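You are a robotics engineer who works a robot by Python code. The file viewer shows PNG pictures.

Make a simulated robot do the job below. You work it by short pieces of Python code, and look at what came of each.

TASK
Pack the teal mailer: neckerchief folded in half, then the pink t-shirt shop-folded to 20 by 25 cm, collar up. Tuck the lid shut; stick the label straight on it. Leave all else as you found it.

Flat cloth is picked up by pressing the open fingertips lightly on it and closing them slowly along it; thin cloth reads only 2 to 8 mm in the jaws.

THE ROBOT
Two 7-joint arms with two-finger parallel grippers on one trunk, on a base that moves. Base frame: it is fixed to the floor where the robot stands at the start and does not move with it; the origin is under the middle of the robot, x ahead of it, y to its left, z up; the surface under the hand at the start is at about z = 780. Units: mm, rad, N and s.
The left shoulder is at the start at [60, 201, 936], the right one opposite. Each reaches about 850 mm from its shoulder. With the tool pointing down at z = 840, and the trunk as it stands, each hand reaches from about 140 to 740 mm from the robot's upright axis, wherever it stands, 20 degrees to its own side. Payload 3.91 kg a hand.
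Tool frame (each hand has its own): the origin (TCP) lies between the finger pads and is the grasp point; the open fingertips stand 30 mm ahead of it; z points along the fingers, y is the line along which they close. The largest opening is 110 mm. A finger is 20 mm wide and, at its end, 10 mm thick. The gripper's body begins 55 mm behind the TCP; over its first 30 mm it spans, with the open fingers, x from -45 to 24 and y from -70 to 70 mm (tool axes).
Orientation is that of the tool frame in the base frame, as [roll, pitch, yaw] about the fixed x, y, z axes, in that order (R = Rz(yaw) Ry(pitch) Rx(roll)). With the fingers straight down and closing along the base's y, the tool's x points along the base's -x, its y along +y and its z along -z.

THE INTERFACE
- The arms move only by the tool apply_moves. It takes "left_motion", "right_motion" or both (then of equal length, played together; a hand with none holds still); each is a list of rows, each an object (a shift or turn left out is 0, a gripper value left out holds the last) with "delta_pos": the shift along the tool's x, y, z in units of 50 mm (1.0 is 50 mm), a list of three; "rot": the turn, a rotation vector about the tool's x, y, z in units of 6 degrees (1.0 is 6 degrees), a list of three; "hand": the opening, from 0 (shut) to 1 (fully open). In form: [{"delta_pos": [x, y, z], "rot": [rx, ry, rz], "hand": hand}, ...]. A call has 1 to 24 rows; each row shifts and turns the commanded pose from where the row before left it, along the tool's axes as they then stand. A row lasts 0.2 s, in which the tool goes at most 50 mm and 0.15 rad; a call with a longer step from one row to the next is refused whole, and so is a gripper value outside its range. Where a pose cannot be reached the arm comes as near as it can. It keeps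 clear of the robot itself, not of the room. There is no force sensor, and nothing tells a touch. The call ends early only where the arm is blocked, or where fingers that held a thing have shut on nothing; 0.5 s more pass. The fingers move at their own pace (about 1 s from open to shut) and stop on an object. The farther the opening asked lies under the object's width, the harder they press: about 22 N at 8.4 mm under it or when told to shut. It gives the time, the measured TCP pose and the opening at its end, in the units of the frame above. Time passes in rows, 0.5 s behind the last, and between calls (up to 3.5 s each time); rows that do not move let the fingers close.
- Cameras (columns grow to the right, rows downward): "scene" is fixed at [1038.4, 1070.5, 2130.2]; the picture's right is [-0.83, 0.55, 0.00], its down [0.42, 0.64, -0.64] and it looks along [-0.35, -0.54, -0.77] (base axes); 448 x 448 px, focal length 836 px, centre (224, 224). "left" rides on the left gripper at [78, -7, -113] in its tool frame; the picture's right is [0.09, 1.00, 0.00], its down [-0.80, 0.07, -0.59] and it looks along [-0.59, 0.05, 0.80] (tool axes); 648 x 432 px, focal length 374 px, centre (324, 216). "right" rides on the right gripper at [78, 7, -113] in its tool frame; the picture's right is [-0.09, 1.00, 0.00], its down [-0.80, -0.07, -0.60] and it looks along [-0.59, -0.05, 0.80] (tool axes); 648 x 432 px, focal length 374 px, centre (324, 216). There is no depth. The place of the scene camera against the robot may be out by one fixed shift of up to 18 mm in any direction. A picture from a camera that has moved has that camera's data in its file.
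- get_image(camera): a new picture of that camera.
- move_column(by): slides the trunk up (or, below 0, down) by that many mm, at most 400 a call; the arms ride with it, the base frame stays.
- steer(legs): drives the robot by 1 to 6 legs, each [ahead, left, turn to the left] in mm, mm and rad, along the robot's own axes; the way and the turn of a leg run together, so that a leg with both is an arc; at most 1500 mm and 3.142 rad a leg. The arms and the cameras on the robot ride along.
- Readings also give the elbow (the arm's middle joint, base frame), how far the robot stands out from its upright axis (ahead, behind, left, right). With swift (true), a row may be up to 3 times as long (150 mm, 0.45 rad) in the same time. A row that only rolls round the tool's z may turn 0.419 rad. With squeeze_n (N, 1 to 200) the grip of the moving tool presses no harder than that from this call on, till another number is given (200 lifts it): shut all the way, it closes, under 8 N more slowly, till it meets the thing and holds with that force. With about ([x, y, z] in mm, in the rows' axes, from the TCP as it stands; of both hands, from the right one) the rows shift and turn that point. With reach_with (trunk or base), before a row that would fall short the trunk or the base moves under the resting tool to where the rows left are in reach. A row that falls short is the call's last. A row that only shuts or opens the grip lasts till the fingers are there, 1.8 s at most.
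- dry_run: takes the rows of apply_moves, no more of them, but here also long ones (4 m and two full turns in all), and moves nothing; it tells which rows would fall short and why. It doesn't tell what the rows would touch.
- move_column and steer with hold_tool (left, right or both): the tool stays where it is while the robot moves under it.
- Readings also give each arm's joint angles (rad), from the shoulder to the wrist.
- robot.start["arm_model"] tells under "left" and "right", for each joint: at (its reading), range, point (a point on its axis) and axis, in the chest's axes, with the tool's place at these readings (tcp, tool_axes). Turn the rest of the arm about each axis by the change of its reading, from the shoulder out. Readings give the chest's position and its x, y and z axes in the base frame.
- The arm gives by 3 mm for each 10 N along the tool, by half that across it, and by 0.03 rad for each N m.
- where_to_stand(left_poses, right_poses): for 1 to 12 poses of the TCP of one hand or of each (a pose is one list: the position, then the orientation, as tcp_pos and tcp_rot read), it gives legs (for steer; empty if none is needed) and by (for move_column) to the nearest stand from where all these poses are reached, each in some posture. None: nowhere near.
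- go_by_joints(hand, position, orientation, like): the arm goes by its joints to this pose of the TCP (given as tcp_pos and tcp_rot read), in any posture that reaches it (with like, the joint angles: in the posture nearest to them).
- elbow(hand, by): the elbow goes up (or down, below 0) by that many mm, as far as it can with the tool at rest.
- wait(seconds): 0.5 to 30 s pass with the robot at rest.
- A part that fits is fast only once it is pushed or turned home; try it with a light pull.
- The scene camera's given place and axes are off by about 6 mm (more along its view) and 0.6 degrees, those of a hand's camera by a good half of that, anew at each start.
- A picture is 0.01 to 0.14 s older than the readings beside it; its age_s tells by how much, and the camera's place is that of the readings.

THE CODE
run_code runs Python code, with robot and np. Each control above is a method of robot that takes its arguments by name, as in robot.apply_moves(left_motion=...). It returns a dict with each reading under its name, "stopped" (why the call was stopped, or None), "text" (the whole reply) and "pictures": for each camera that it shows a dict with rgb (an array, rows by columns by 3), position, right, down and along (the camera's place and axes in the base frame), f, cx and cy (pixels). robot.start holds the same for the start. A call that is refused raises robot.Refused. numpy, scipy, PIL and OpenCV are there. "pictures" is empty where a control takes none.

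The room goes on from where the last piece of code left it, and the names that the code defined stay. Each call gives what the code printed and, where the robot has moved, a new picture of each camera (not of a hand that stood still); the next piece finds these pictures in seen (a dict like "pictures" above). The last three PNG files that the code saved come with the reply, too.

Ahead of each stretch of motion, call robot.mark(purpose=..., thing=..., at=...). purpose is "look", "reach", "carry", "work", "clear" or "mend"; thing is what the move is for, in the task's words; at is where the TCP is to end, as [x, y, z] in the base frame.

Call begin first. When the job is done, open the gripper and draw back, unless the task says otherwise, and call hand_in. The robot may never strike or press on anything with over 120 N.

Request:
begin()

```text
The code runs in /workdir/runs/start0.
time: 0.0
left_tcp_pos: [279.1, 346.5, 1006.9]
left_tcp_rot: [-3.14, -0.002, 3.138]
left_width: 110.0
left_joint angles: [0.229, -0.267, 0.033, 1.892, -0.337, 1.456, -0.171]
left_elbow: [-27.0, 294.0, 1249.0]
right_tcp_pos: [305.1, 45.4, 934.0]
right_tcp_rot: [-3.14, -0.002, 3.142]
right_width: 110.0
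right_joint angles: [-1.14, 0.468, -0.325, 1.81, -0.099, 1.15, 0.883]
right_elbow: [123.0, -175.0, 1267.0]
trunk travel left (down, up): [-380.0, 210.0]
robot x, y, heading: [0.0, -1.0, 0.001]
stands out: [360.0, 290.0, 420.0, 290.0]
chest position: [0.7, 0.8, 935.9]
chest axes: [[1.0, 0.0, -0.0008], [0.0, 1.0, -0.0009], [0.0008, 0.0009, 1.0]]
at 0 s; pictures: scene, right, left
```

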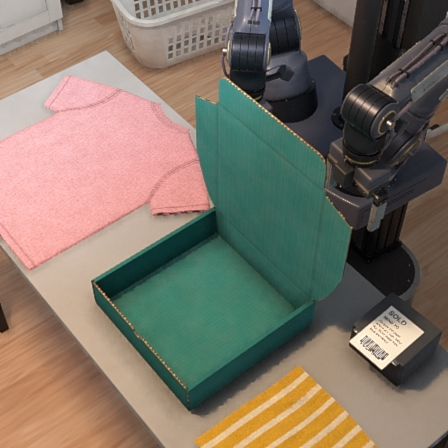

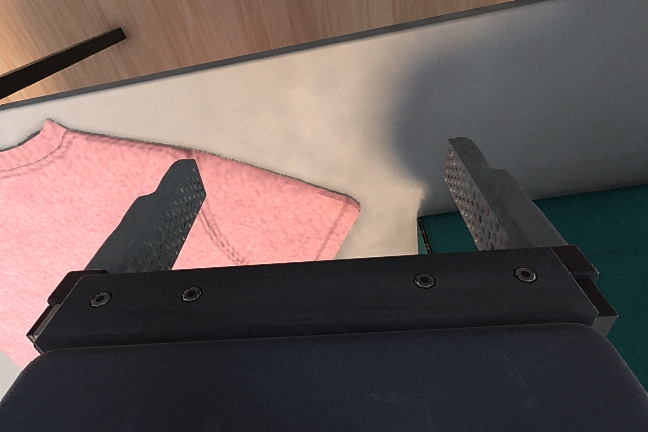

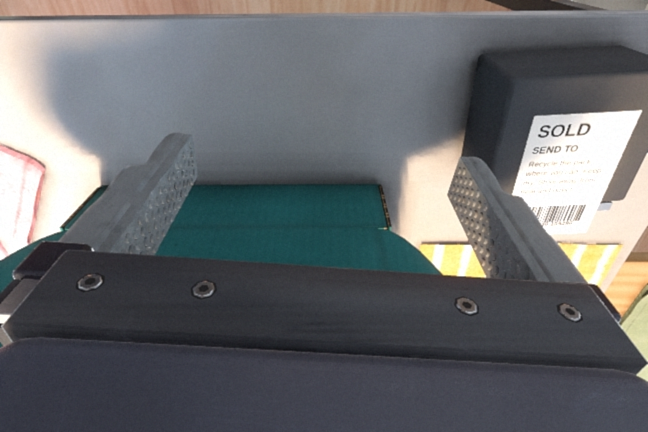

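```python
import numpy as np, json, cv2
from PIL import Image
s=robot.start
for k,v in s.items():
    if k=='pictures':
        for c,p in v.items(): print(c,{kk:vv for kk,vv in p.items() if kk!='rgb'})
    else: print(k,v)
print([m for m in dir(robot) if not m.startswith('_')])
im=Image.fromarray(s['pictures']['scene']['rgb']).resize((1344,1344),Image.LANCZOS); im.save('scene.png')
```

```text
stopped None
text time: 0.0
left_tcp_pos: [279.1, 346.5, 1006.9]
left_tcp_rot: [-3.14, -0.002, 3.138]
left_width: 110.0
left_joint angles: [0.229, -0.267, 0.033, 1.892, -0.337, 1.456, -0.171]
left_elbow: [-27.0, 294.0, 1249.0]
right_tcp_pos: [305.1, 45.4, 934.0]
right_tcp_rot: [-3.14, -0.002, 3.142]
right_width: 110.0
right_joint angles: [-1.14, 0.468, -0.325, 1.81, -0.099, 1.15, 0.883]
right_elbow: [123.0, -175.0, 1267.0]
trunk travel left (down, up): [-380.0, 210.0]
robot x, y, heading: [0.0, -1.0, 0.001]
stands out: [360.0, 290.0, 420.0, 290.0]
chest position: [0.7, 0.8, 935.9]
chest axes: [[1.0, 0.0, -0.0008], [0.0, 1.0, -0.0009], [0.0008, 0.0009, 1.0]]
time 0.0
left_tcp_pos [279.1, 346.5, 1006.9]
left_tcp_rot [-3.14, -0.002, 3.138]
left_width 110.0
left_joint angles [0.229, -0.267, 0.033, 1.892, -0.337, 1.456, -0.171]
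left_elbow [-27.0, 294.0, 1249.0]
right_tcp_pos [305.1, 45.4, 934.0]
right_tcp_rot [-3.14, -0.002, 3.142]
right_width 110.0
right_joint angles [-1.14, 0.468, -0.325, 1.81, -0.099, 1.15, 0.883]
right_elbow [123.0, -175.0, 1267.0]
trunk travel left (down, up) [-380.0, 210.0]
robot x, y, heading [0.0, -1.0, 0.001]
stands out [360.0, 290.0, 420.0, 290.0]
chest position [0.7, 0.8, 935.9]
chest axes [[1.0, 0.0, -0.0008], [0.0, 1.0, -0.0009], [0.0008, 0.0009, 1.0]]
scene {'position': array([1038.4, 1070.5, 2130.2]), 'right': array([-0.8344,  0.5511,  0.    ]), 'down': array([ 0.4229,  0.6403, -0.6412]), 'along': array([-0.3534, -0.5351, -0.7673]), 'f': 836.0, 'cx': 224.0, 'cy': 224.0, 'age_s': 0.029}
right {'position': array([ 226.8,   52.3, 1046.4]), 'right': array([ 8.710e-02,  9.962e-01, -5.000e-04]), 'down': array([ 0.8015, -0.0697,  0.5939]), 'along': array([ 0.5916, -0.0522, -0.8046]), 'f': 373.5, 'cx': 324.0, 'cy': 216.0, 'age_s': 0.024}
left {'position': array([ 200.9,  340.3, 1120.3]), 'right': array([-8.590e-02,  9.963e-01,  5.000e-04]), 'down': array([0.8026, 0.0689, 0.5926]), 'along': array([ 0.5904,  0.0513, -0.8055]), 'f': 373.5, 'cx': 324.0, 'cy': 216.0, 'age_s': 0.013}
arm_model {'left': {'at': [0.22811, -0.26669, 0.03264, 1.89141, -0.3365, 1.45473, -0.17034], 'range': [[-2.25147, 2.25147], [-1.46608, 2.05949], [-2.56563, 2.56563], [0.03491, 2.6529], [-2.86234, 2.86234], [-2.00713, 2.00713], [-3.00197, 3.00197]], 'point': [[59.4, 145.5, -150.8], [59.3, 200.6, 0.4], [33.2, 228.4, 94.4], [-27.8, 293.2, 313.6], [70.0, 309.7, 302.0], [277.8, 344.8, 277.2], [277.7, 344.8, 207.2]], 'axis': [[-0.0007, 0.3421, 0.9397], [-0.2259, 0.9153, -0.3334], [0.2575, -0.274, -0.9266], [-0.1951, 0.9245, -0.3276], [-0.9793, -0.1653, 0.1168], [-0.1664, 0.9861, 0.0003], [0.001, -0.0001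, 1.0]], 'slides': [False, False, False, False, False, False, False], 'tcp': [277.6, 344.8, 72.2], 'tool_axes': [[-1.0, 0.0032, 0.001], [0.0032, 1.0, 0.0001], [-0.001, 0.0001, -1.0]]}, 'right': {'at': [-1.14057, 0.46722, -0.32393, 1.80956, -0.09913, 1.15052, 0.88279], 'range': [[-2.25147, 2.25147], [-1.46608, 2.05949], [-2.56563, 2.56563], [0.03491, 2.6529], [-2.86234, 2.86234], [-2.00713, 2.00713], [-3.00197, 3.00197]], 'point': [[59.4, -146.9, -151.0], [59.3, -202.2, 0.1], [78.2, -194.4, 99.4], [122.5, -176.0, 331.1], [180.4, -105.6, 290.4], [303.5, 43.9, 203.8], [303.5, 43.9, 133.8]], 'axis': [[0.0007, 0.3437, -0.9391], [-0.909, 0.3917, 0.1427], [0.1871, 0.0775, 0.9793], [-0.7431, 0.6632, 0.0895], [0.5801, 0.705, -0.408], [-0.7725, 0.6351, -0.0009], [0.0007, -0.0005, -1.0]], 'slides': [False, False, False, False, False, False, False], 'tcp': [303.6, 43.8, -1.2], 'tool_axes': [[-1.0, 0.0001, -0.0007], [0.0002, 1.0, -0.0005], [0.0007, -0.0005, -1.0]]}}
['Refused', 'start']
at 0 s; pictures: scene.png
```

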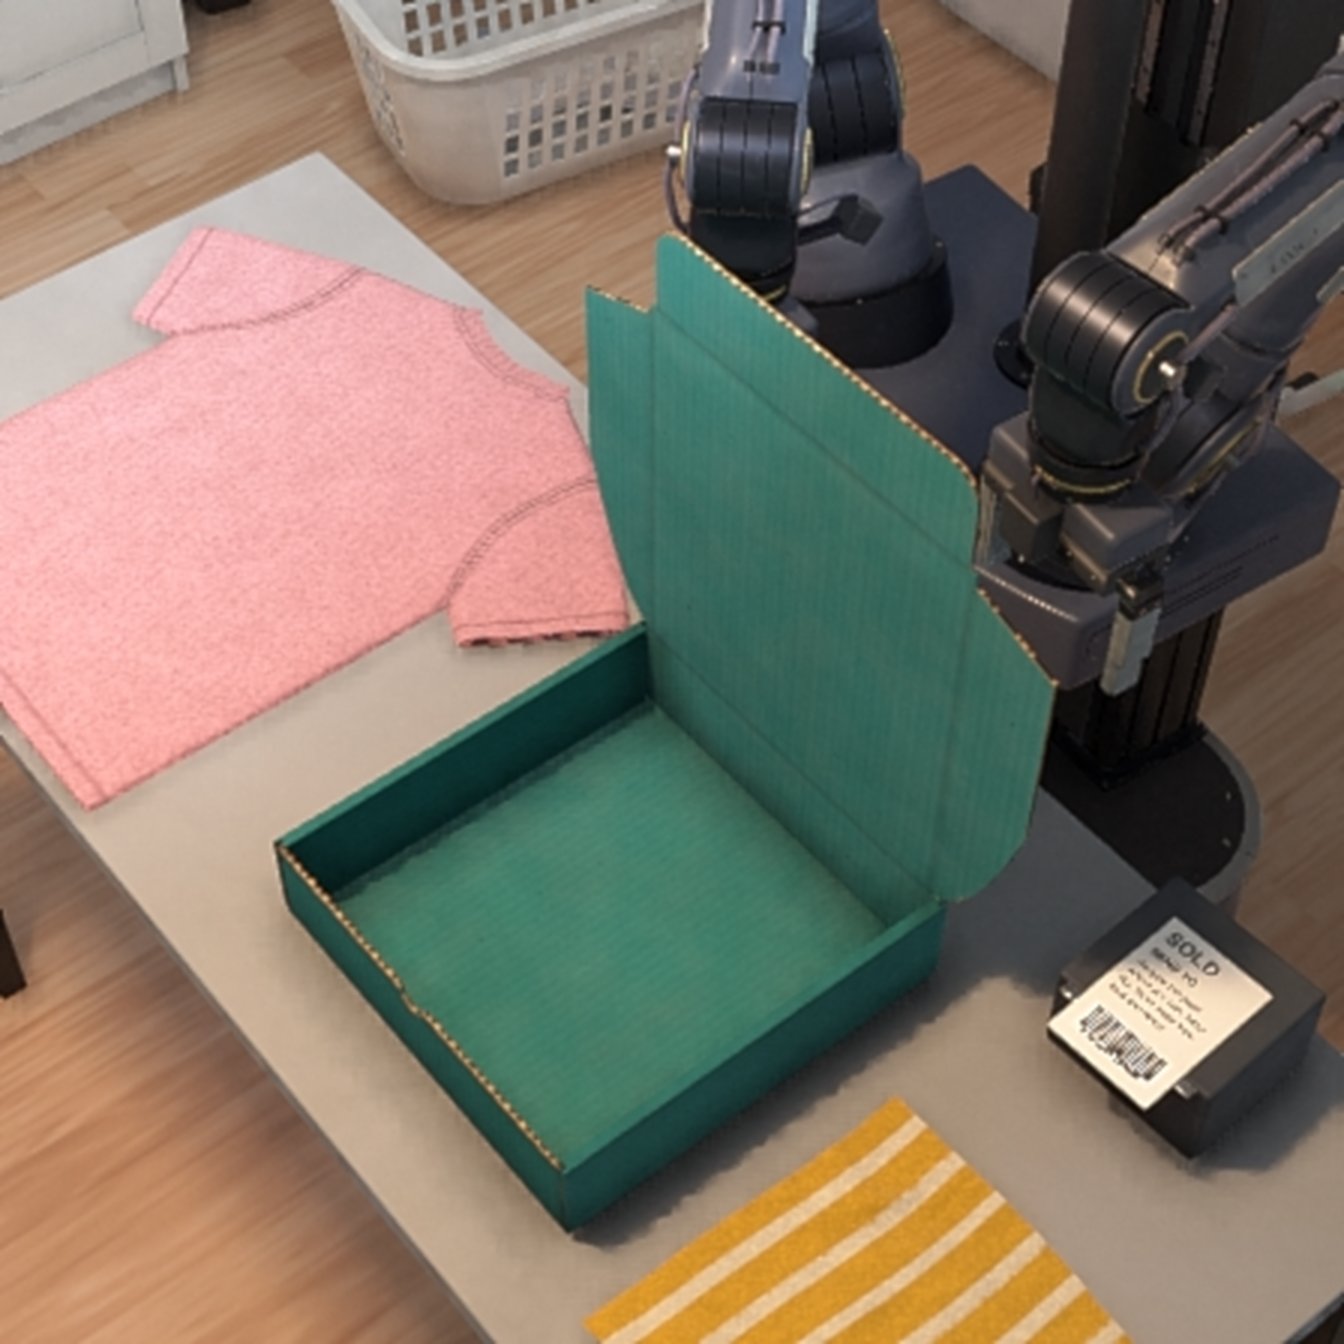

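```python
from scipy.spatial.transform import Rotation as Rot
P0=s['pictures']
def ray(p,u,v):
    d=p['along']+p['right']*(u-p['cx'])/p['f']+p['down']*(v-p['cy'])/p['f']
    return np.array(p['position'],float),d/np.linalg.norm(d)
def bp(p,u,v,z=780):
    o,d=ray(p,u,v); return o+d*(z-o[2])/d[2]
def pj(p,X):
    X=np.asarray(X,float)-p['position']
    z=X@p['along']
    return np.stack([p['cx']+p['f']*(X@p['right'])/z,p['cy']+p['f']*(X@p['down'])/z],-1)
def tri(obs):
    A=np.zeros((3,3));b=np.zeros(3)
    for p,u,v in obs:
        o,d=ray(p,u,v);M=np.eye(3)-np.outer(d,d);A+=M;b+=M@o
    X=np.linalg.solve(A,b)
    return X,[np.round(pj(p,X)-[u,v],1) for p,u,v in obs]
def ortho(p,x0,x1,y0,y1,z=780,sc=1.0,grid=50,name=None):
    # image: up = +x, left = +y
    H=int((x1-x0)*sc);W=int((y1-y0)*sc)
    xs=x1-(np.arange(H)+.5)/sc; ys=y1-(np.arange(W)+.5)/sc
    X=np.stack([np.repeat(xs[:,None],W,1),np.repeat(ys[None],H,0),np.full((H,W),z)],-1)
    uv=pj(p,X).astype(np.float32)
    beh=((X-p['position'])@p['along'])<=0
    uv[beh]=-10
    im=cv2.remap(np.ascontiguousarray(p['rgb']),uv[...,0],uv[...,1],cv2.INTER_CUBIC)
    if grid:
        ov=im.copy()
        for x in range(int(np.ceil(x0/grid))*grid,int(x1)+1,grid):
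            r=int((x1-x)*sc);cv2.line(ov,(0,r),(W,r),(0,0,255),1)
        for y in range(int(np.ceil(y0/grid))*grid,int(y1)+1,grid):
            c=int((y1-y)*sc);cv2.line(ov,(c,0),(c,H),(0,0,255),1)
        im=cv2.addWeighted(ov,.3,im,.7,0)
        for x in range(int(np.ceil(x0/grid))*grid,int(x1)+1,grid):
            r=int((x1-x)*sc);cv2.putText(im,str(x),(2,r-2),0,.4,(255,255,0),1)
        for y in range(int(np.ceil(y0/grid))*grid,int(y1)+1,grid):
            c=int((y1-y)*sc);cv2.putText(im,str(y),(c+2,12),0,.4,(255,255,0),1)
    if name: Image.fromarray(im).save(name)
    return im
ortho(P0['scene'],150,950,-650,850,name='o1.png')
ortho(P0['right'],150,950,-650,850,name='o2.png')
ortho(P0['left'],150,950,-650,850,name='o3.png')
```

```text
at 0 s; pictures: o1.png, o2.png, o3.png
```

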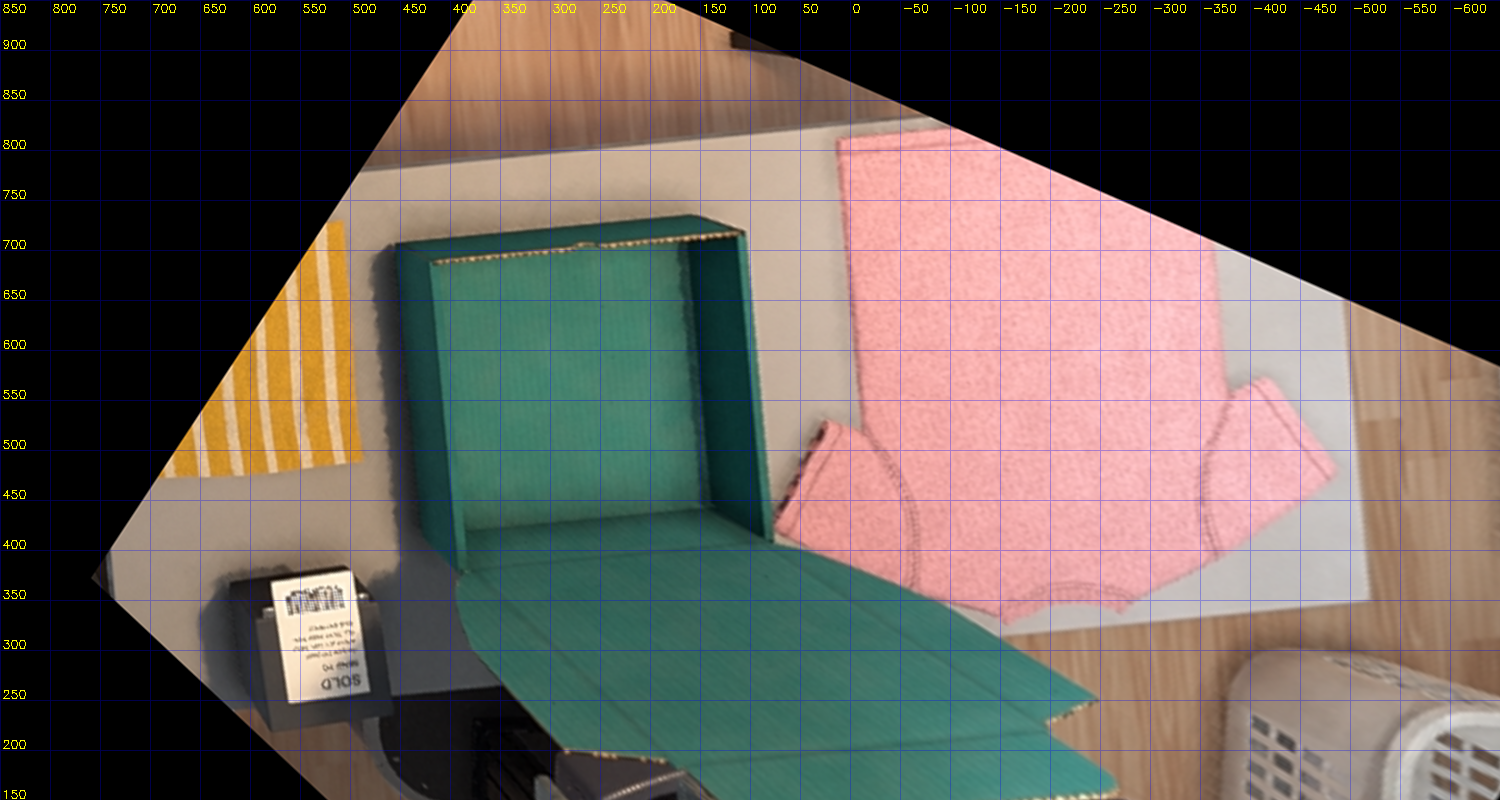

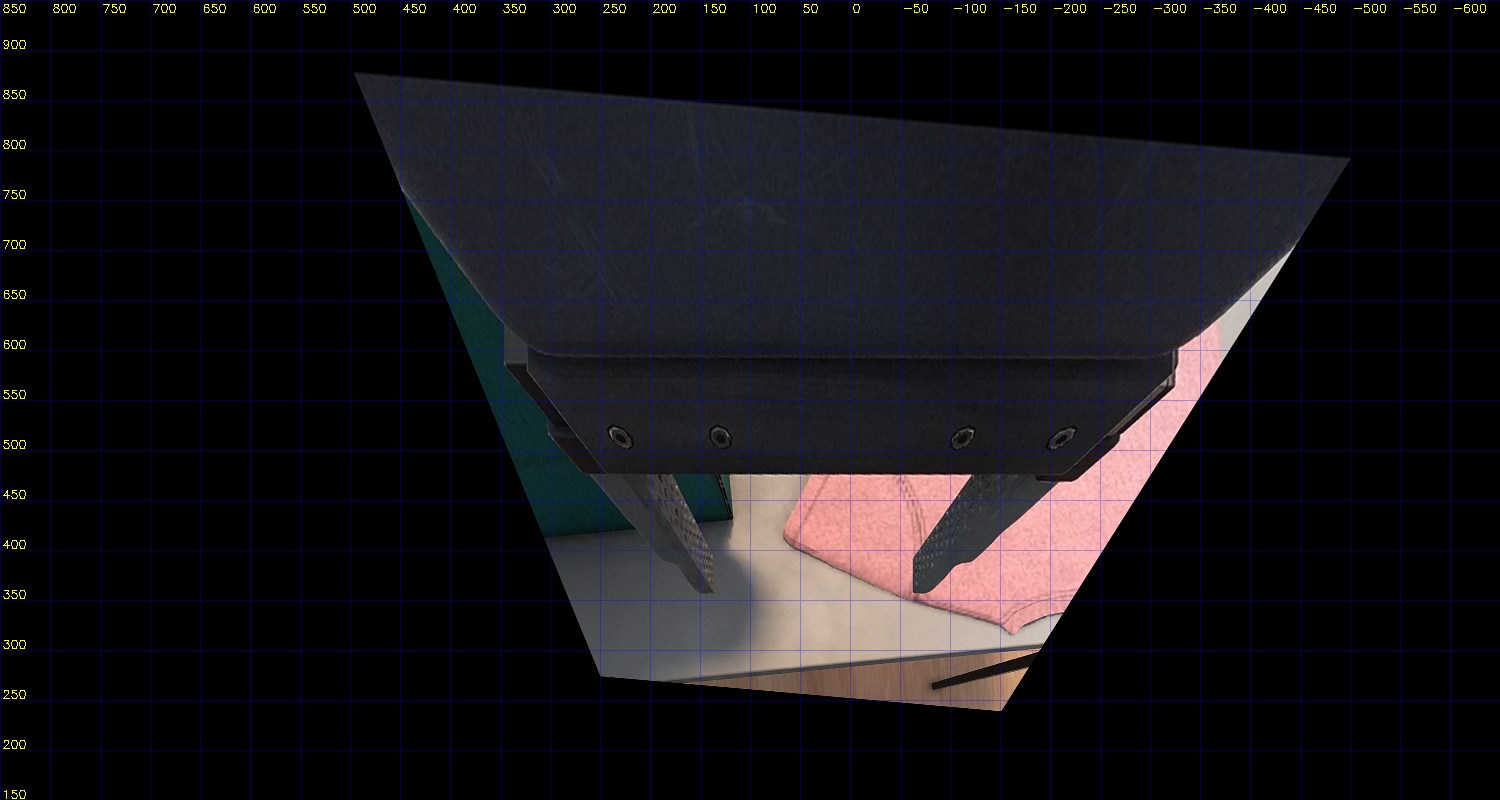

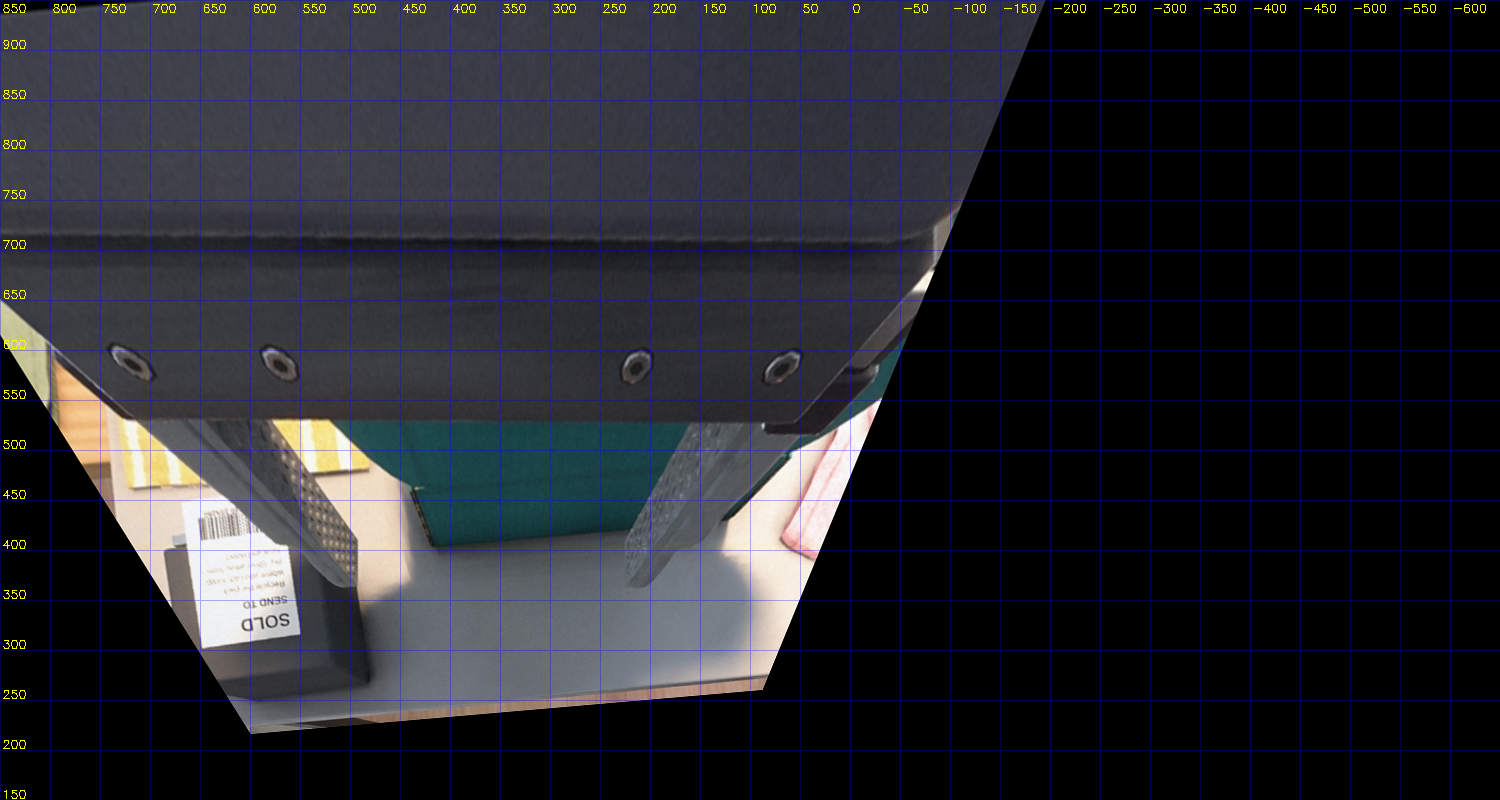

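```python
def avg(cam,n=6):
    ps=[robot.get_image(camera=cam)['pictures'][cam] for _ in range(n)]
    p=dict(ps[-1]); p['rgb']=np.mean([q['rgb'] for q in ps],0).round().astype(np.uint8); return p
def crop(p,u0,u1,v0,v1,k=4,name=None,step=20,pts=None,lines=None,gamma=1.0):
    a=p['rgb'][v0:v1,u0:u1]
    if gamma!=1: a=(255*(a/255.)**gamma).astype(np.uint8)
    im=cv2.resize(np.ascontiguousarray(a),None,fx=k,fy=k,interpolation=cv2.INTER_CUBIC)
    f=lambda u,v:(int(round((u-u0+.5)*k)),int(round((v-v0+.5)*k)))
    for u in range((u0//step+1)*step,u1,step):
        c=f(u,v0)[0];cv2.line(im,(c,0),(c,8),(255,255,0),1);cv2.putText(im,str(u),(c-10,20),0,.4,(255,255,0),1)
    for v in range((v0//step+1)*step,v1,step):
        r=f(u0,v)[1];cv2.line(im,(0,r),(8,r),(255,255,0),1);cv2.putText(im,str(v),(10,r+4),0,.4,(255,255,0),1)
    if pts is not None:
        for X in pts:
            u,v=pj(p,X);cv2.circle(im,f(u,v),3,(255,0,0),1)
    if lines is not None:
        for L in lines:
            uv=pj(p,np.array(L))
            for a,b in zip(uv[:-1],uv[1:]): cv2.line(im,f(*a),f(*b),(255,0,0),1,cv2.LINE_AA)
    if name: Image.fromarray(im).save(name)
    return im
r=robot.get_image(camera='scene'); print(r['text'])
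S0=avg('scene');L0=avg('left');R0=avg('right')
crop(S0,170,448,40,400,4,'a.png',gamma=.7)
crop(L0,0,648,0,340,2,'b.png',gamma=.8)
crop(R0,0,648,0,340,2,'c.png',gamma=.8)
```

```text
taken
at 0 s; pictures: a.png, b.png, c.png
```

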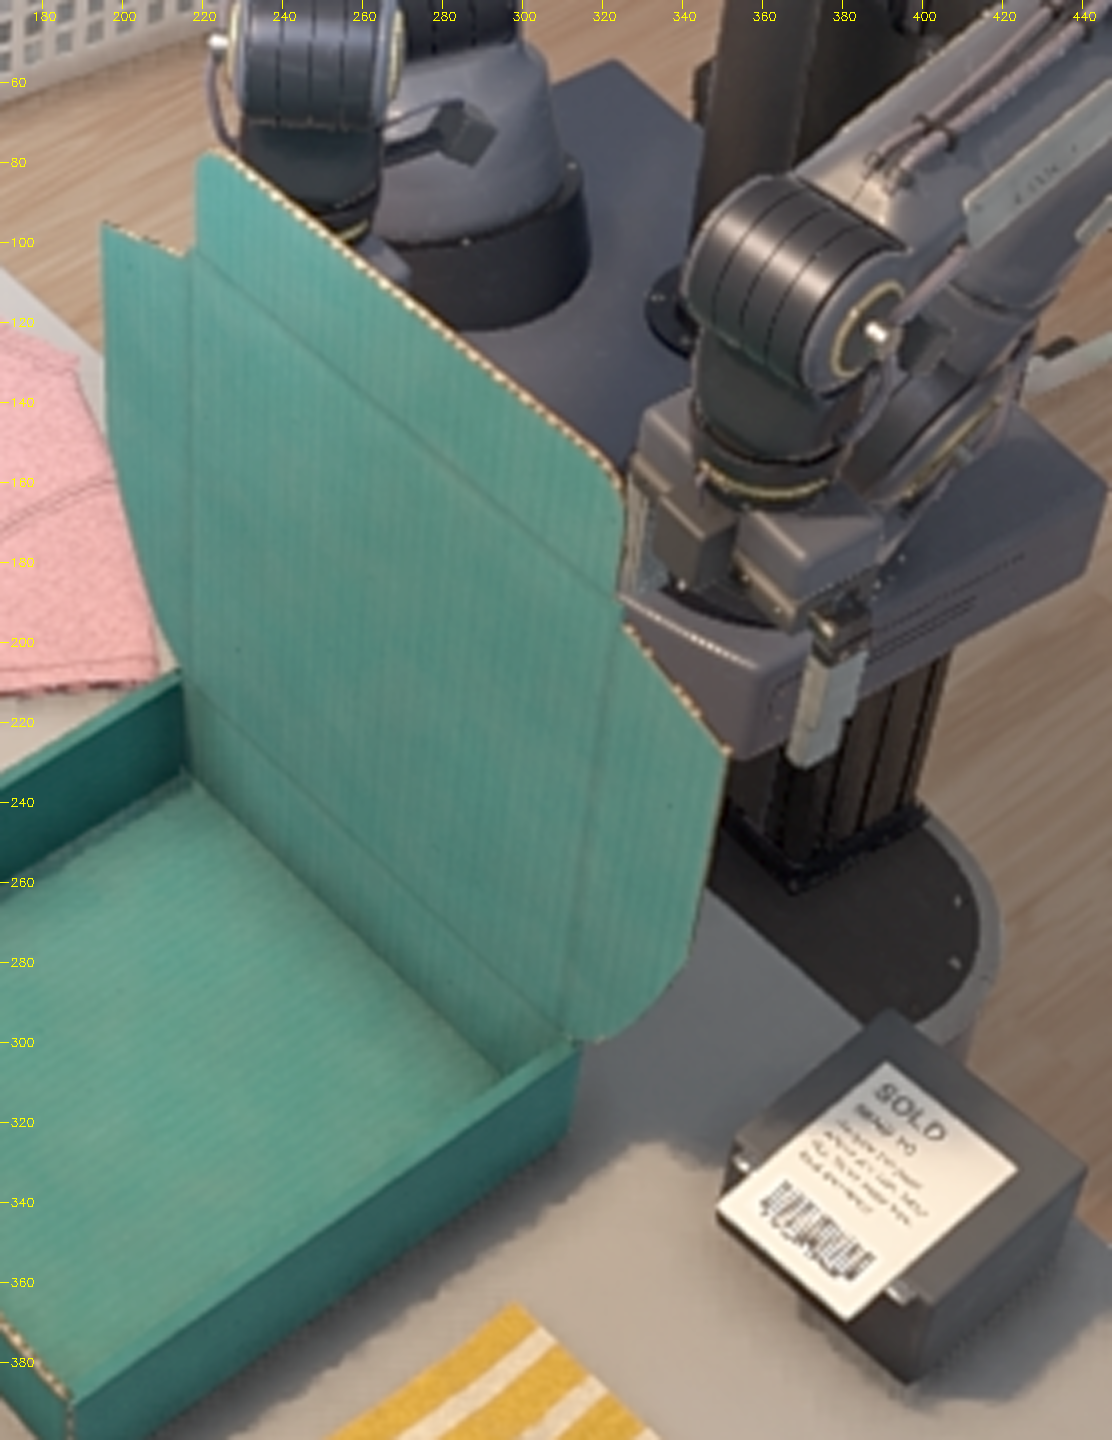

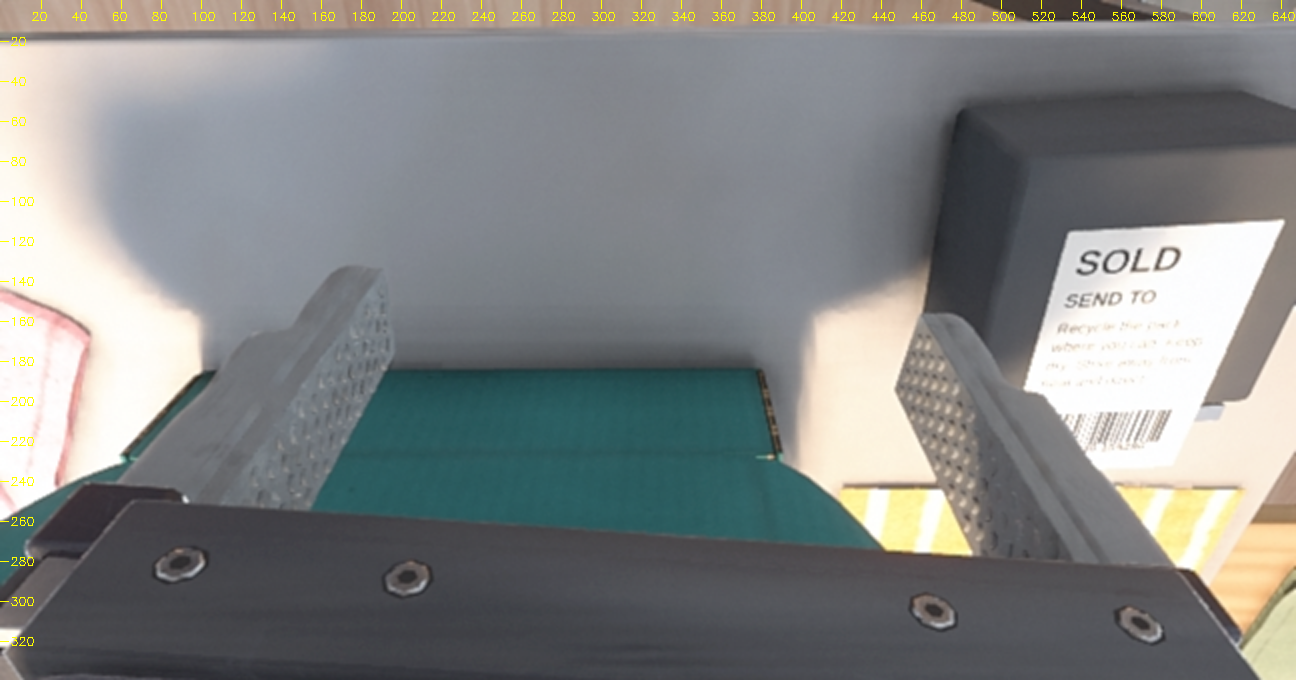

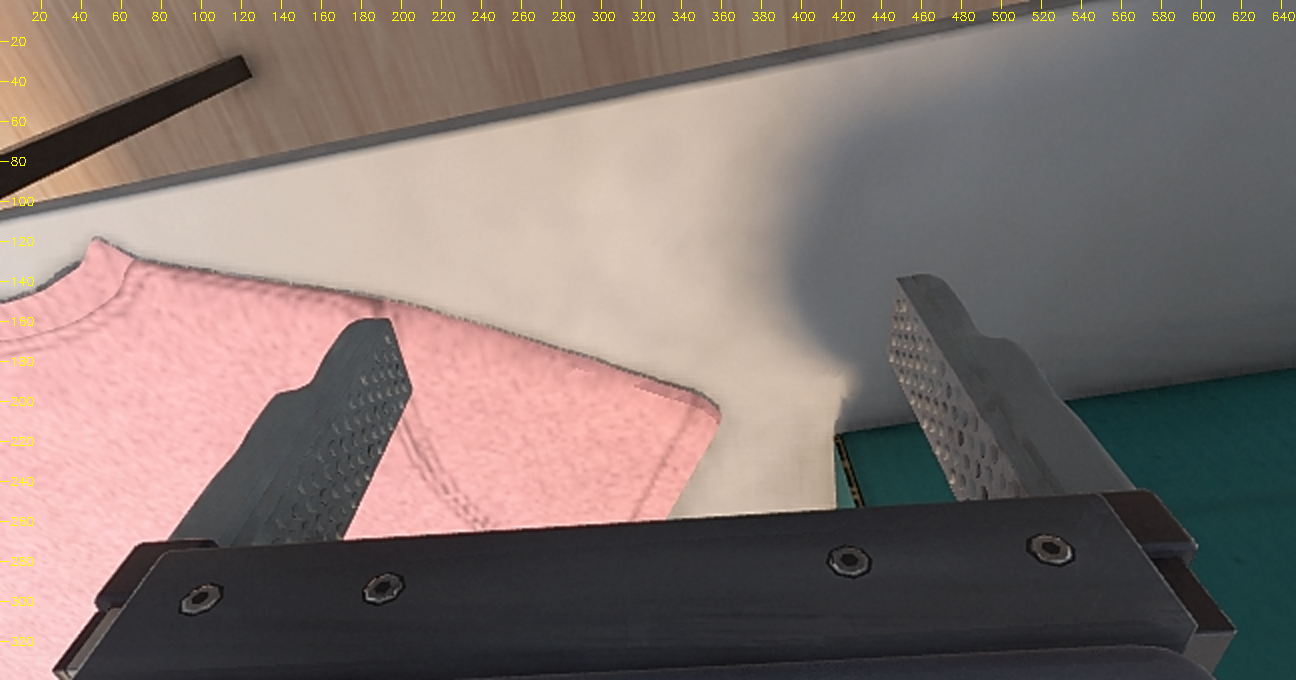

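```python
from scipy.optimize import least_squares
def adj(p,dt,dr):
    q=dict(p);R=Rot.from_rotvec(dr).as_matrix()
    q['position']=np.array(p['position'])+dt
    for k in('right','down','along'): q[k]=R@np.array(p[k])
    return q
C={'sleeve':[('L',44,165),('R',360,207),('S',209.5,211)],
'bbr':[('L',101,184.5),('R',417,217)],
'bbl':[('L',380,184),('S',312.5,322)],
'btl':[('L',389,228),('S',314.5,300.5)],
'lab1':[('L',533,115),('S',390.5,305)],'lab2':[('L',641,109),('S',423.5,331.5)],'lab3':[('L',585,232),('S',381.5,369)],
'nk':[('L',420,242),('S',298.5,365.5)],'col':[('R',47,118),('S',189,128.5)]}
def cams(x): return {'S':adj(S0,x[:3],x[3:6]),'L':adj(L0,x[6:9],x[9:12]),'R':adj(R0,x[12:15],x[15:18])}
def res(x):
    c=cams(x);r=[]
    for k,o in C.items():
        X,_=tri([(c[a],u,v) for a,u,v in o])
        for a,u,v in o: r+=list(pj(c[a],X)-[u,v])
        if k in('bbr','bbl'): r.append((X[2]-780)/3)
    return np.r_[r,x[:3]/10,x[3:6]/.006,x[6:9]/2,x[9:12]/.004,x[12:15]/2,x[15:18]/.004]
o=least_squares(res,np.zeros(18),x_scale=np.tile([1,1,1,.001,.001,.001],3));print(o.x.round(4),o.cost)
c=cams(o.x); SADJ=o.x[:6].copy()
for k,ob in C.items():
    X,e=tri([(c[a],u,v) for a,u,v in ob]);print(k,X.round(1),e)
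S=c['S']
TH=0.085
for n,uv,z in[('front left bot',(189.5,410.5),780),('front right bot',(96.5,303),780),('front left top',(188,389.5),838),('front right top',(92.5,281),838),('back right top',(214.5,207),838),
  ('hem L',(30.5,269.5),782),('armpit L',(149,202),782),('sleeve L far',(152,215),782),('sleeve R near',(68,75.5),782),('sleeve R far',(44,106),782),('armpit R',(58,112),782),('collar R',(160,103.5),782),('shoulder R',(120,89),782),('nk far',(195,440),782),('table corner',(106,50.5),780)]:
    print(n,bp(S,*uv,z).round(1))
for n,uv in[('basket bot',(155,67)),('leg',(4,331)),('cab',(62,30)),('base l',(418,275)),('base front',(405,297)),('col base',(368,262))]:
    print(n,bp(S,*uv,0).round(0),bp(S,*uv,250).round(0))
print('leg',bp(c['R'],122,33,0))
```

```text
[-4.39000e+00 -1.08015e+01  6.27440e+00  3.10000e-03  2.00000e-04
 -2.00000e-04  2.13350e+00 -4.05000e-02 -1.08350e+00 -1.20000e-03
 -1.80000e-03  1.20000e-03 -1.95790e+00  4.72600e-01  2.42620e+00
 -2.00000e-03  1.40000e-03  2.10000e-03] 10.48312588894709
sleeve [415.   68.6 777.4] [array([1. , 0.5]), array([ 0.9, -1.6]), array([-0.6, -0.7])]
bbr [434.3 119.2 775.3] [array([ 0.1, -0.5]), array([-0. ,  0.6])]
bbl [404.1 417.8 781.1] [array([ 0.8, -0.4]), array([-0.5, -0.3])]
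btl [406.  417.1 854.1] [array([ 0.5, -0.2]), array([-0.3, -0.2])]
lab1 [293.4 502.5 852.8] [array([-0.7,  0.4]), array([ 0.3, -0.1])]
lab2 [281.9 579.2 853. ] [array([-0.4,  0.2]), array([ 0.1, -0.1])]
lab3 [395.8 596.4 853.2] [array([ 0.2, -0.1]), array([-0.1, -0.1])]
nk [482.1 479.4 778.6] [array([-0.1,  0.1]), array([ 0., -0.])]
col [ 315.9 -170.2  774.3] [array([-1.5,  0.5]), array([0.2, 0.3])]
front left bot [699.4 446.4 780. ]
front right bot [729.2 150.5 780. ]
front left top [694.8 437.3 838. ]
front right top [724.8 140.2 838. ]
back right top [428.1 111.5 838. ]
hem L [802.4   6.4 782. ]
armpit L [512.  -18.9 782. ]
sleeve L far [525.2  16.4 782. ]
sleeve R near [ 469.9 -488.8  782. ]
sleeve R far [ 567.9 -420.3  782. ]
armpit R [ 549.3 -383.   782. ]
collar R [ 332.2 -275.8  782. ]
shoulder R [ 386.9 -374.2  782. ]
nk far [721.7 500.2 782. ]
table corner [ 344.3 -525.4  780. ]
basket bot [ -165. -1241.     0.] [ -25. -971.  250.]
leg [ 833. -435.    0.] [ 857. -260.  250.]
cab [   36. -1654.     0.] [  153. -1336.   250.]
base l [-346.   92.    0.] [-184.  206.  250.]
base front [-255.  134.    0.] [-104.  242.  250.]
col base [-247.  -35.    0.] [-97.  94. 250.]
leg [ 369.95820828 -482.67184855    0.        ]
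at 0 s; pictures: none, as the robot has not moved
```

```python
def boxmodel(b):
    # b: dict ; local frame: a (ahead from hinge wall), l (left), z
    c_,s_=np.cos(b['yaw']),np.sin(b['yaw'])
    T=lambda a,l,z: np.array([b['x']+a*c_-l*s_,b['y']+a*s_+l*c_,b['z0']+z])
    W,D,H,Ll,Wl,F,G=b['W'],b['D'],b['H'],b['Ll'],b['Wl'],b['F'],b['G']
    ph=b['lid']; e=np.array([np.cos(ph),0,np.sin(ph)]); n=np.array([np.sin(ph),0,-np.cos(ph)]) # n: inward normal
    h=np.array([1.5,0,H]); Y=np.array([0,1.,0])
    TT=lambda v:T(*v)
    m={}
    for nm,sg in(('l',1),('r',-1)):
        m['bb'+nm]=T(0,sg*W/2,0);m['bt'+nm]=T(0,sg*W/2,H);m['fb'+nm]=T(D,sg*W/2,0);m['ft'+nm]=T(D,sg*W/2,H)
        m['lh'+nm]=TT(h+sg*Y*Wl/2);m['lt'+nm]=TT(h+e*Ll+sg*Y*Wl/2)
        d=sg*Y*np.cos(b['d'+nm])+n*np.sin(b['d'+nm])
        m['dt'+nm]=TT(h+e*(Ll-b['dc'])+sg*Y*Wl/2+d*G)
        m['db'+nm]=TT(h+e*b['db']+sg*Y*Wl/2+d*G)
        t=e*np.cos(b['tf'])+n*np.sin(b['tf'])
        m['tt'+nm]=TT(h+e*Ll+sg*Y*(Wl/2-3)+t*F)
    return m
def boxlines(b):
    m=boxmodel(b)
    return [[m[k] for k in L.split()] for L in['bbl fbl fbr bbr bbl','btl ftl ftr btr btl','bbl btl','fbl ftl','fbr ftr','bbr btr','lhl ltl ltr lhr','ltl ttl ttr ltr','ltl dtl dbl lhl','ltr dtr dbr lhr']]
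B=dict(x=418,y=268,z0=779,yaw=.1,W=300,D=297,H=72,Ll=290,Wl=280,F=60,G=60,lid=1.57,dl=0.,dr=0.,dc=10,db=60,tf=0.)
Lc,Rc=c['L'],c['R']
obs=[(S,'bbl',312.5,322),(S,'btl',314.5,300.5),(S,'fbl',189.5,410.5),(S,'fbr',96.5,303),(S,'ftl',188,389.5),(S,'ftr',92.5,281),(S,'btr',214.5,207),
(Lc,'bbl',380,184),(Lc,'btl',389,228),(Lc,'bbr',101,184.5),(Lc,'btr',60,229),(Rc,'bbr',417,217),
(S,'lhl',311.5,297.5),(S,'ltl',325,189),(S,'ltr',217.5,102),(S,'dtl',351,227),(S,'dtr',196,95),(S,'ttr',219,75),(S,'ttl',327,161),(S,'dbl',341.5,279)]
keys=['x','y','z0','yaw','W','D','H','Ll','Wl','F','G','lid','dl','dr','dc','db','tf']
def rs(x):
    b=dict(zip(keys,x));m=boxmodel(b)
    return np.r_[np.concatenate([pj(p,m[k])-[u,v] for p,k,u,v in obs]),(b['Ll']-b['D']+5)/2,(b['z0']-779)/2,(b['dl']-b['dr'])/.2]
o=least_squares(rs,[B[k] for k in keys]);B=dict(zip(keys,o.x));print({k:round(v,3) for k,v in B.items()},o.cost)
for k,v in boxmodel(B).items(): print(k,v.round())
crop(S,80,380,60,420,4,'a.png',gamma=.7,lines=boxlines(B))
crop(S,0,230,50,290,6,'b.png')
```

```text
{'x': np.float64(419.337), 'y': np.float64(268.617), 'z0': np.float64(777.479), 'yaw': np.float64(0.097), 'W': np.float64(298.482), 'D': np.float64(295.925), 'H': np.float64(76.384), 'Ll': np.float64(291.792), 'Wl': np.float64(271.935), 'F': np.float64(63.01), 'G': np.float64(64.686), 'lid': np.float64(1.577), 'dl': np.float64(-0.01), 'dr': np.float64(-0.005), 'dc': np.float64(30.803), 'db': np.float64(122.022), 'tf': np.float64(0.01)} 14.605382304764229
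bbl [405. 417. 777.]
btl [405. 417. 854.]
fbl [699. 446. 777.]
ftl [699. 446. 854.]
lhl [408. 404. 854.]
ltl [ 406.  404. 1146.]
dtl [ 399.  468. 1115.]
dbl [400. 468. 976.]
ttl [ 406.  401. 1209.]
bbr [434. 120. 777.]
btr [434. 120. 854.]
fbr [728. 149. 777.]
ftr [728. 149. 854.]
lhr [434. 133. 854.]
ltr [ 432.  133. 1146.]
dtr [ 438.   69. 1115.]
dbr [439.  69. 976.]
ttr [ 432.  136. 1209.]
at 0 s; pictures: a.png, b.png
```

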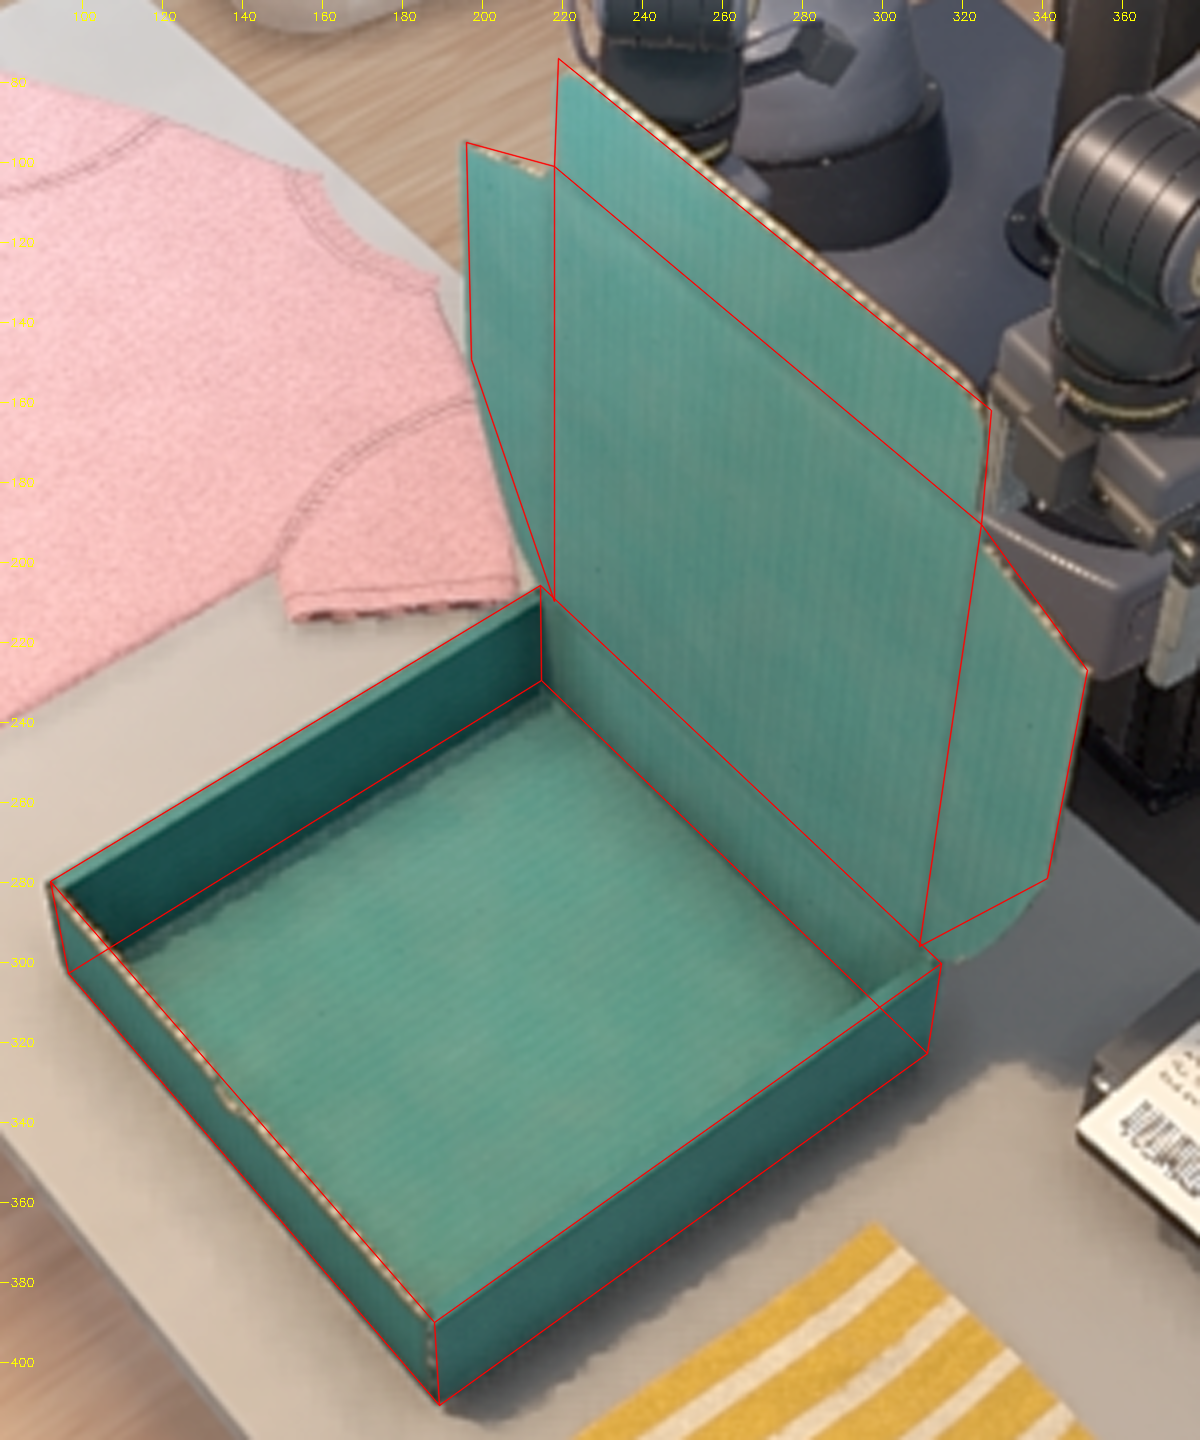

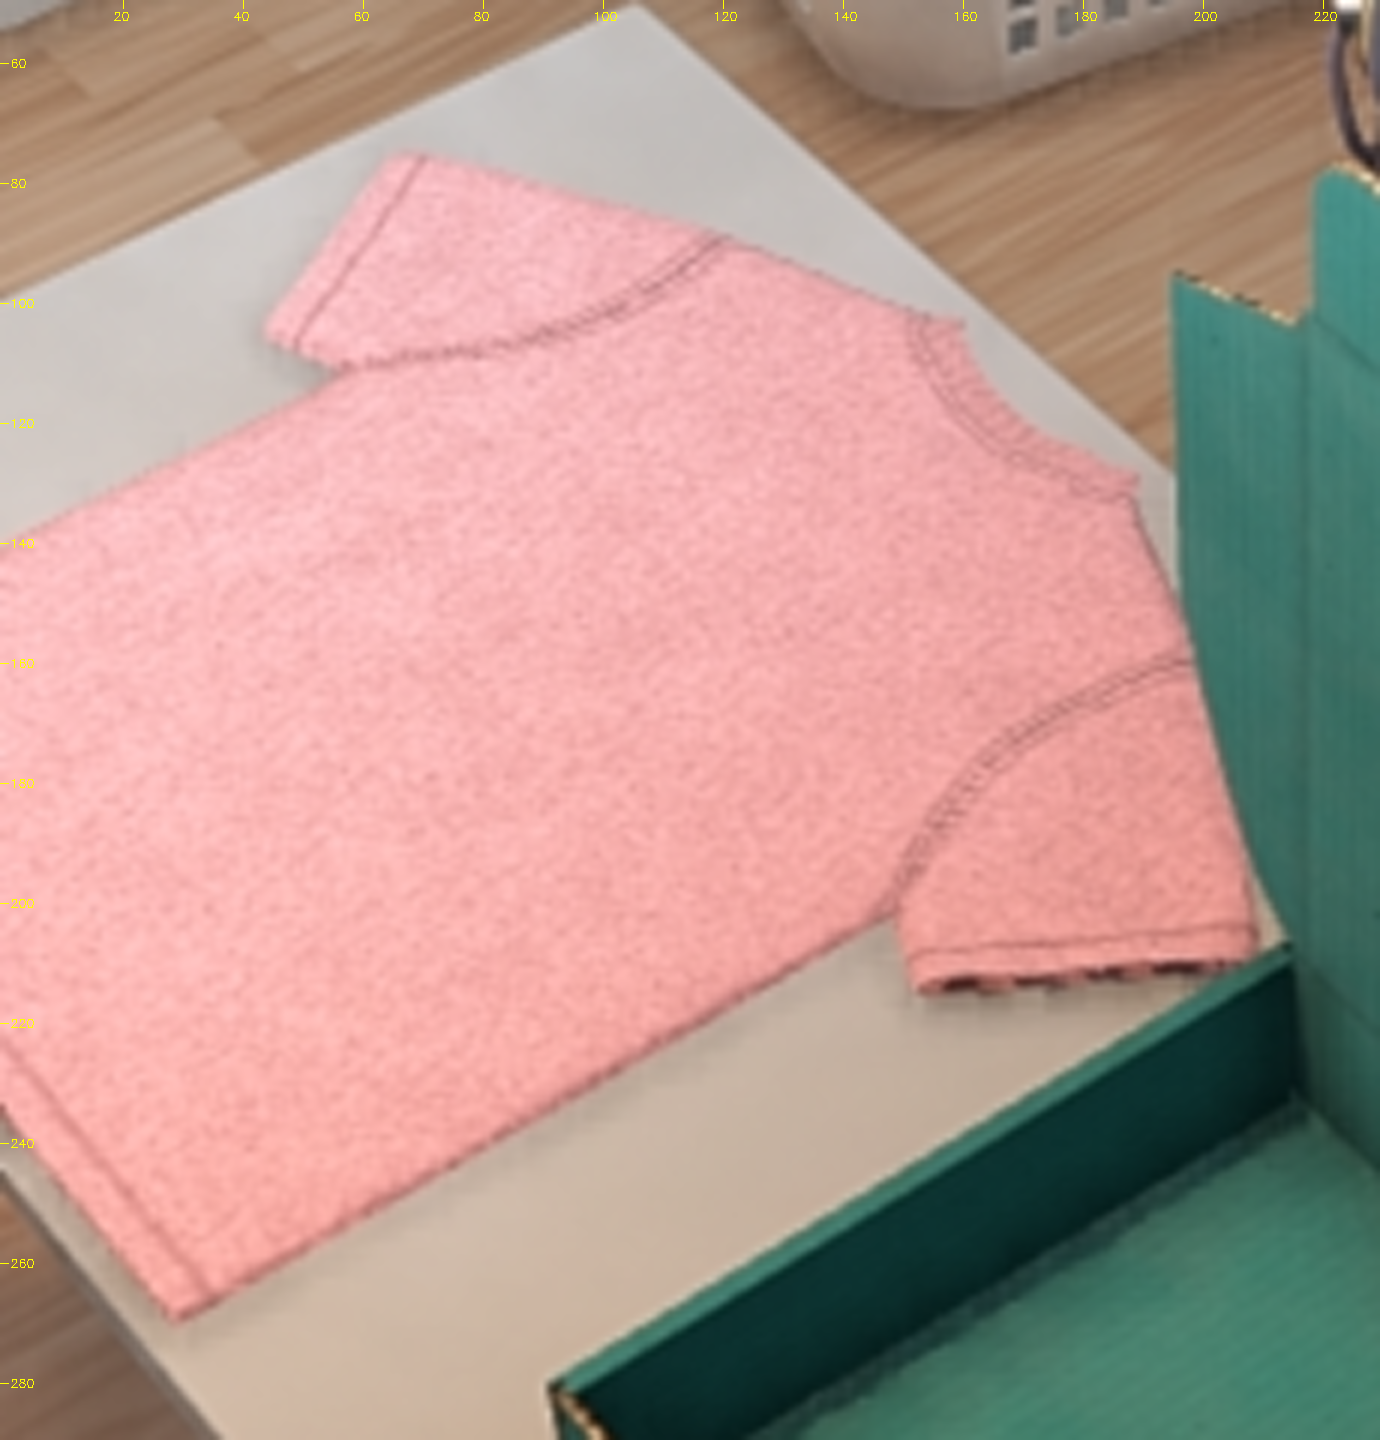

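```python
from scipy.spatial.transform import Slerp
ST=dict(s)
def upd(r):
    for k,v in r.items():
        if k not in('pictures','text'): ST[k]=v
    return r
def pose(h): return np.array(ST[h+'_tcp_pos'],float),Rot.from_euler('xyz',ST[h+'_tcp_rot']).as_matrix()
def Rz(a): return Rot.from_euler('z',a).as_matrix()
def Rv(ax,a): ax=np.array(ax,float); return Rot.from_rotvec(ax/np.linalg.norm(ax)*a).as_matrix()
DOWN=np.diag([-1.,1,-1])
def Rd(az,pitch=0,side=0):
    # tool down, camera looking toward azimuth az; pitch>0 swings the fingers toward az; side>0 swings them to the left of az
    return Rz(az)@Rv([0,1,0],-pitch)@Rv([1,0,0],side)@DOWN
def eul(R): return Rot.from_matrix(R).as_euler('xyz')
def p6(p,R): return [float(x) for x in list(p)+list(eul(R))]
def torows(T0,Ts,hands=None):
    p,R=T0;rows=[]
    for i,(q,Q) in enumerate(Ts):
        row={'delta_pos':[float(x) for x in R.T@(np.array(q)-p)/50],'rot':[float(x) for x in Rot.from_matrix(R.T@Q).as_rotvec()/np.radians(6)]}
        if hands is not None and hands[i] is not None: row['hand']=float(np.clip(hands[i]/110,0,1))
        rows.append(row);p,R=np.array(q,float),Q
    return rows
def lerp(T0,T1,t):
    return (np.array(T0[0])*(1-t)+np.array(T1[0])*t, T0[1]@Rot.from_rotvec(Rot.from_matrix(T0[1].T@T1[1]).as_rotvec()*t).as_matrix())
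def dist(T0,T1): return np.linalg.norm(np.array(T1[0])-T0[0]),np.linalg.norm(Rot.from_matrix(T0[1].T@T1[1]).as_rotvec())
def nrows(T0,T1,v=45,w=.14):
    d,a=dist(T0,T1);return max(1,int(np.ceil(max(d/v,a/w))))
def line(T0,T1,n): return [lerp(T0,T1,(i+1)/n) for i in range(n)]
AM=s['arm_model']
def fk(h,q,world=True):
    m=AM[h];R=np.eye(3);t=np.zeros(3);pts=[];axs=[]
    for i in range(7):
        pt=R@np.array(m['point'][i])+t;ax=R@np.array(m['axis'][i]);ax/=np.linalg.norm(ax);pts.append(pt);axs.append(ax)
        Q=Rv(ax,q[i]-m['at'][i]);R=Q@R;t=Q@(t-pt)+pt
    p=R@np.array(m['tcp'])+t;T=R@np.array(m['tool_axes']).T
    return p,T,np.array(pts),np.array(axs)
def chest(): return np.array(ST['chest position'],float),np.array(ST['chest axes'],float).T
def show(r=None):
    if r is not None: print('stopped:',r.get('stopped'),'t',r.get('time'))
    for h in('left','right'):
        print(h,ST[h+'_tcp_pos'],ST[h+'_tcp_rot'],'w',ST[h+'_width'],'q',ST[h+'_joint angles'],'el',ST[h+'_elbow'])
    print('base',ST['robot x, y, heading'],'chest',ST['chest position'],'out',ST['stands out'])
T0=pose('left');T1=(np.array([230,400,1060.]),Rd(np.radians(75)))
n=nrows(T0,T1);print(n)
print(robot.dry_run(left_motion=torows(T0,line(T0,T1,n))))
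for uv in[(352,208),(356,228),(446,160),(325,190)]:
    print([bp(S,*uv,z).round() for z in(700,760)])
```

```text
10
{'stopped': None, 'text': 'every row is in reach', 'every row is in reach': '', 'pictures': {}}
[array([104., 185., 700.]), array([143., 222., 760.])]
[array([134., 236., 700.]), array([172., 270., 760.])]
[array([-179.,  190.,  700.]), array([-128.,  227.,  760.])]
[array([122., 108., 700.]), array([160., 147., 760.])]
at 0 s; pictures: scene
```

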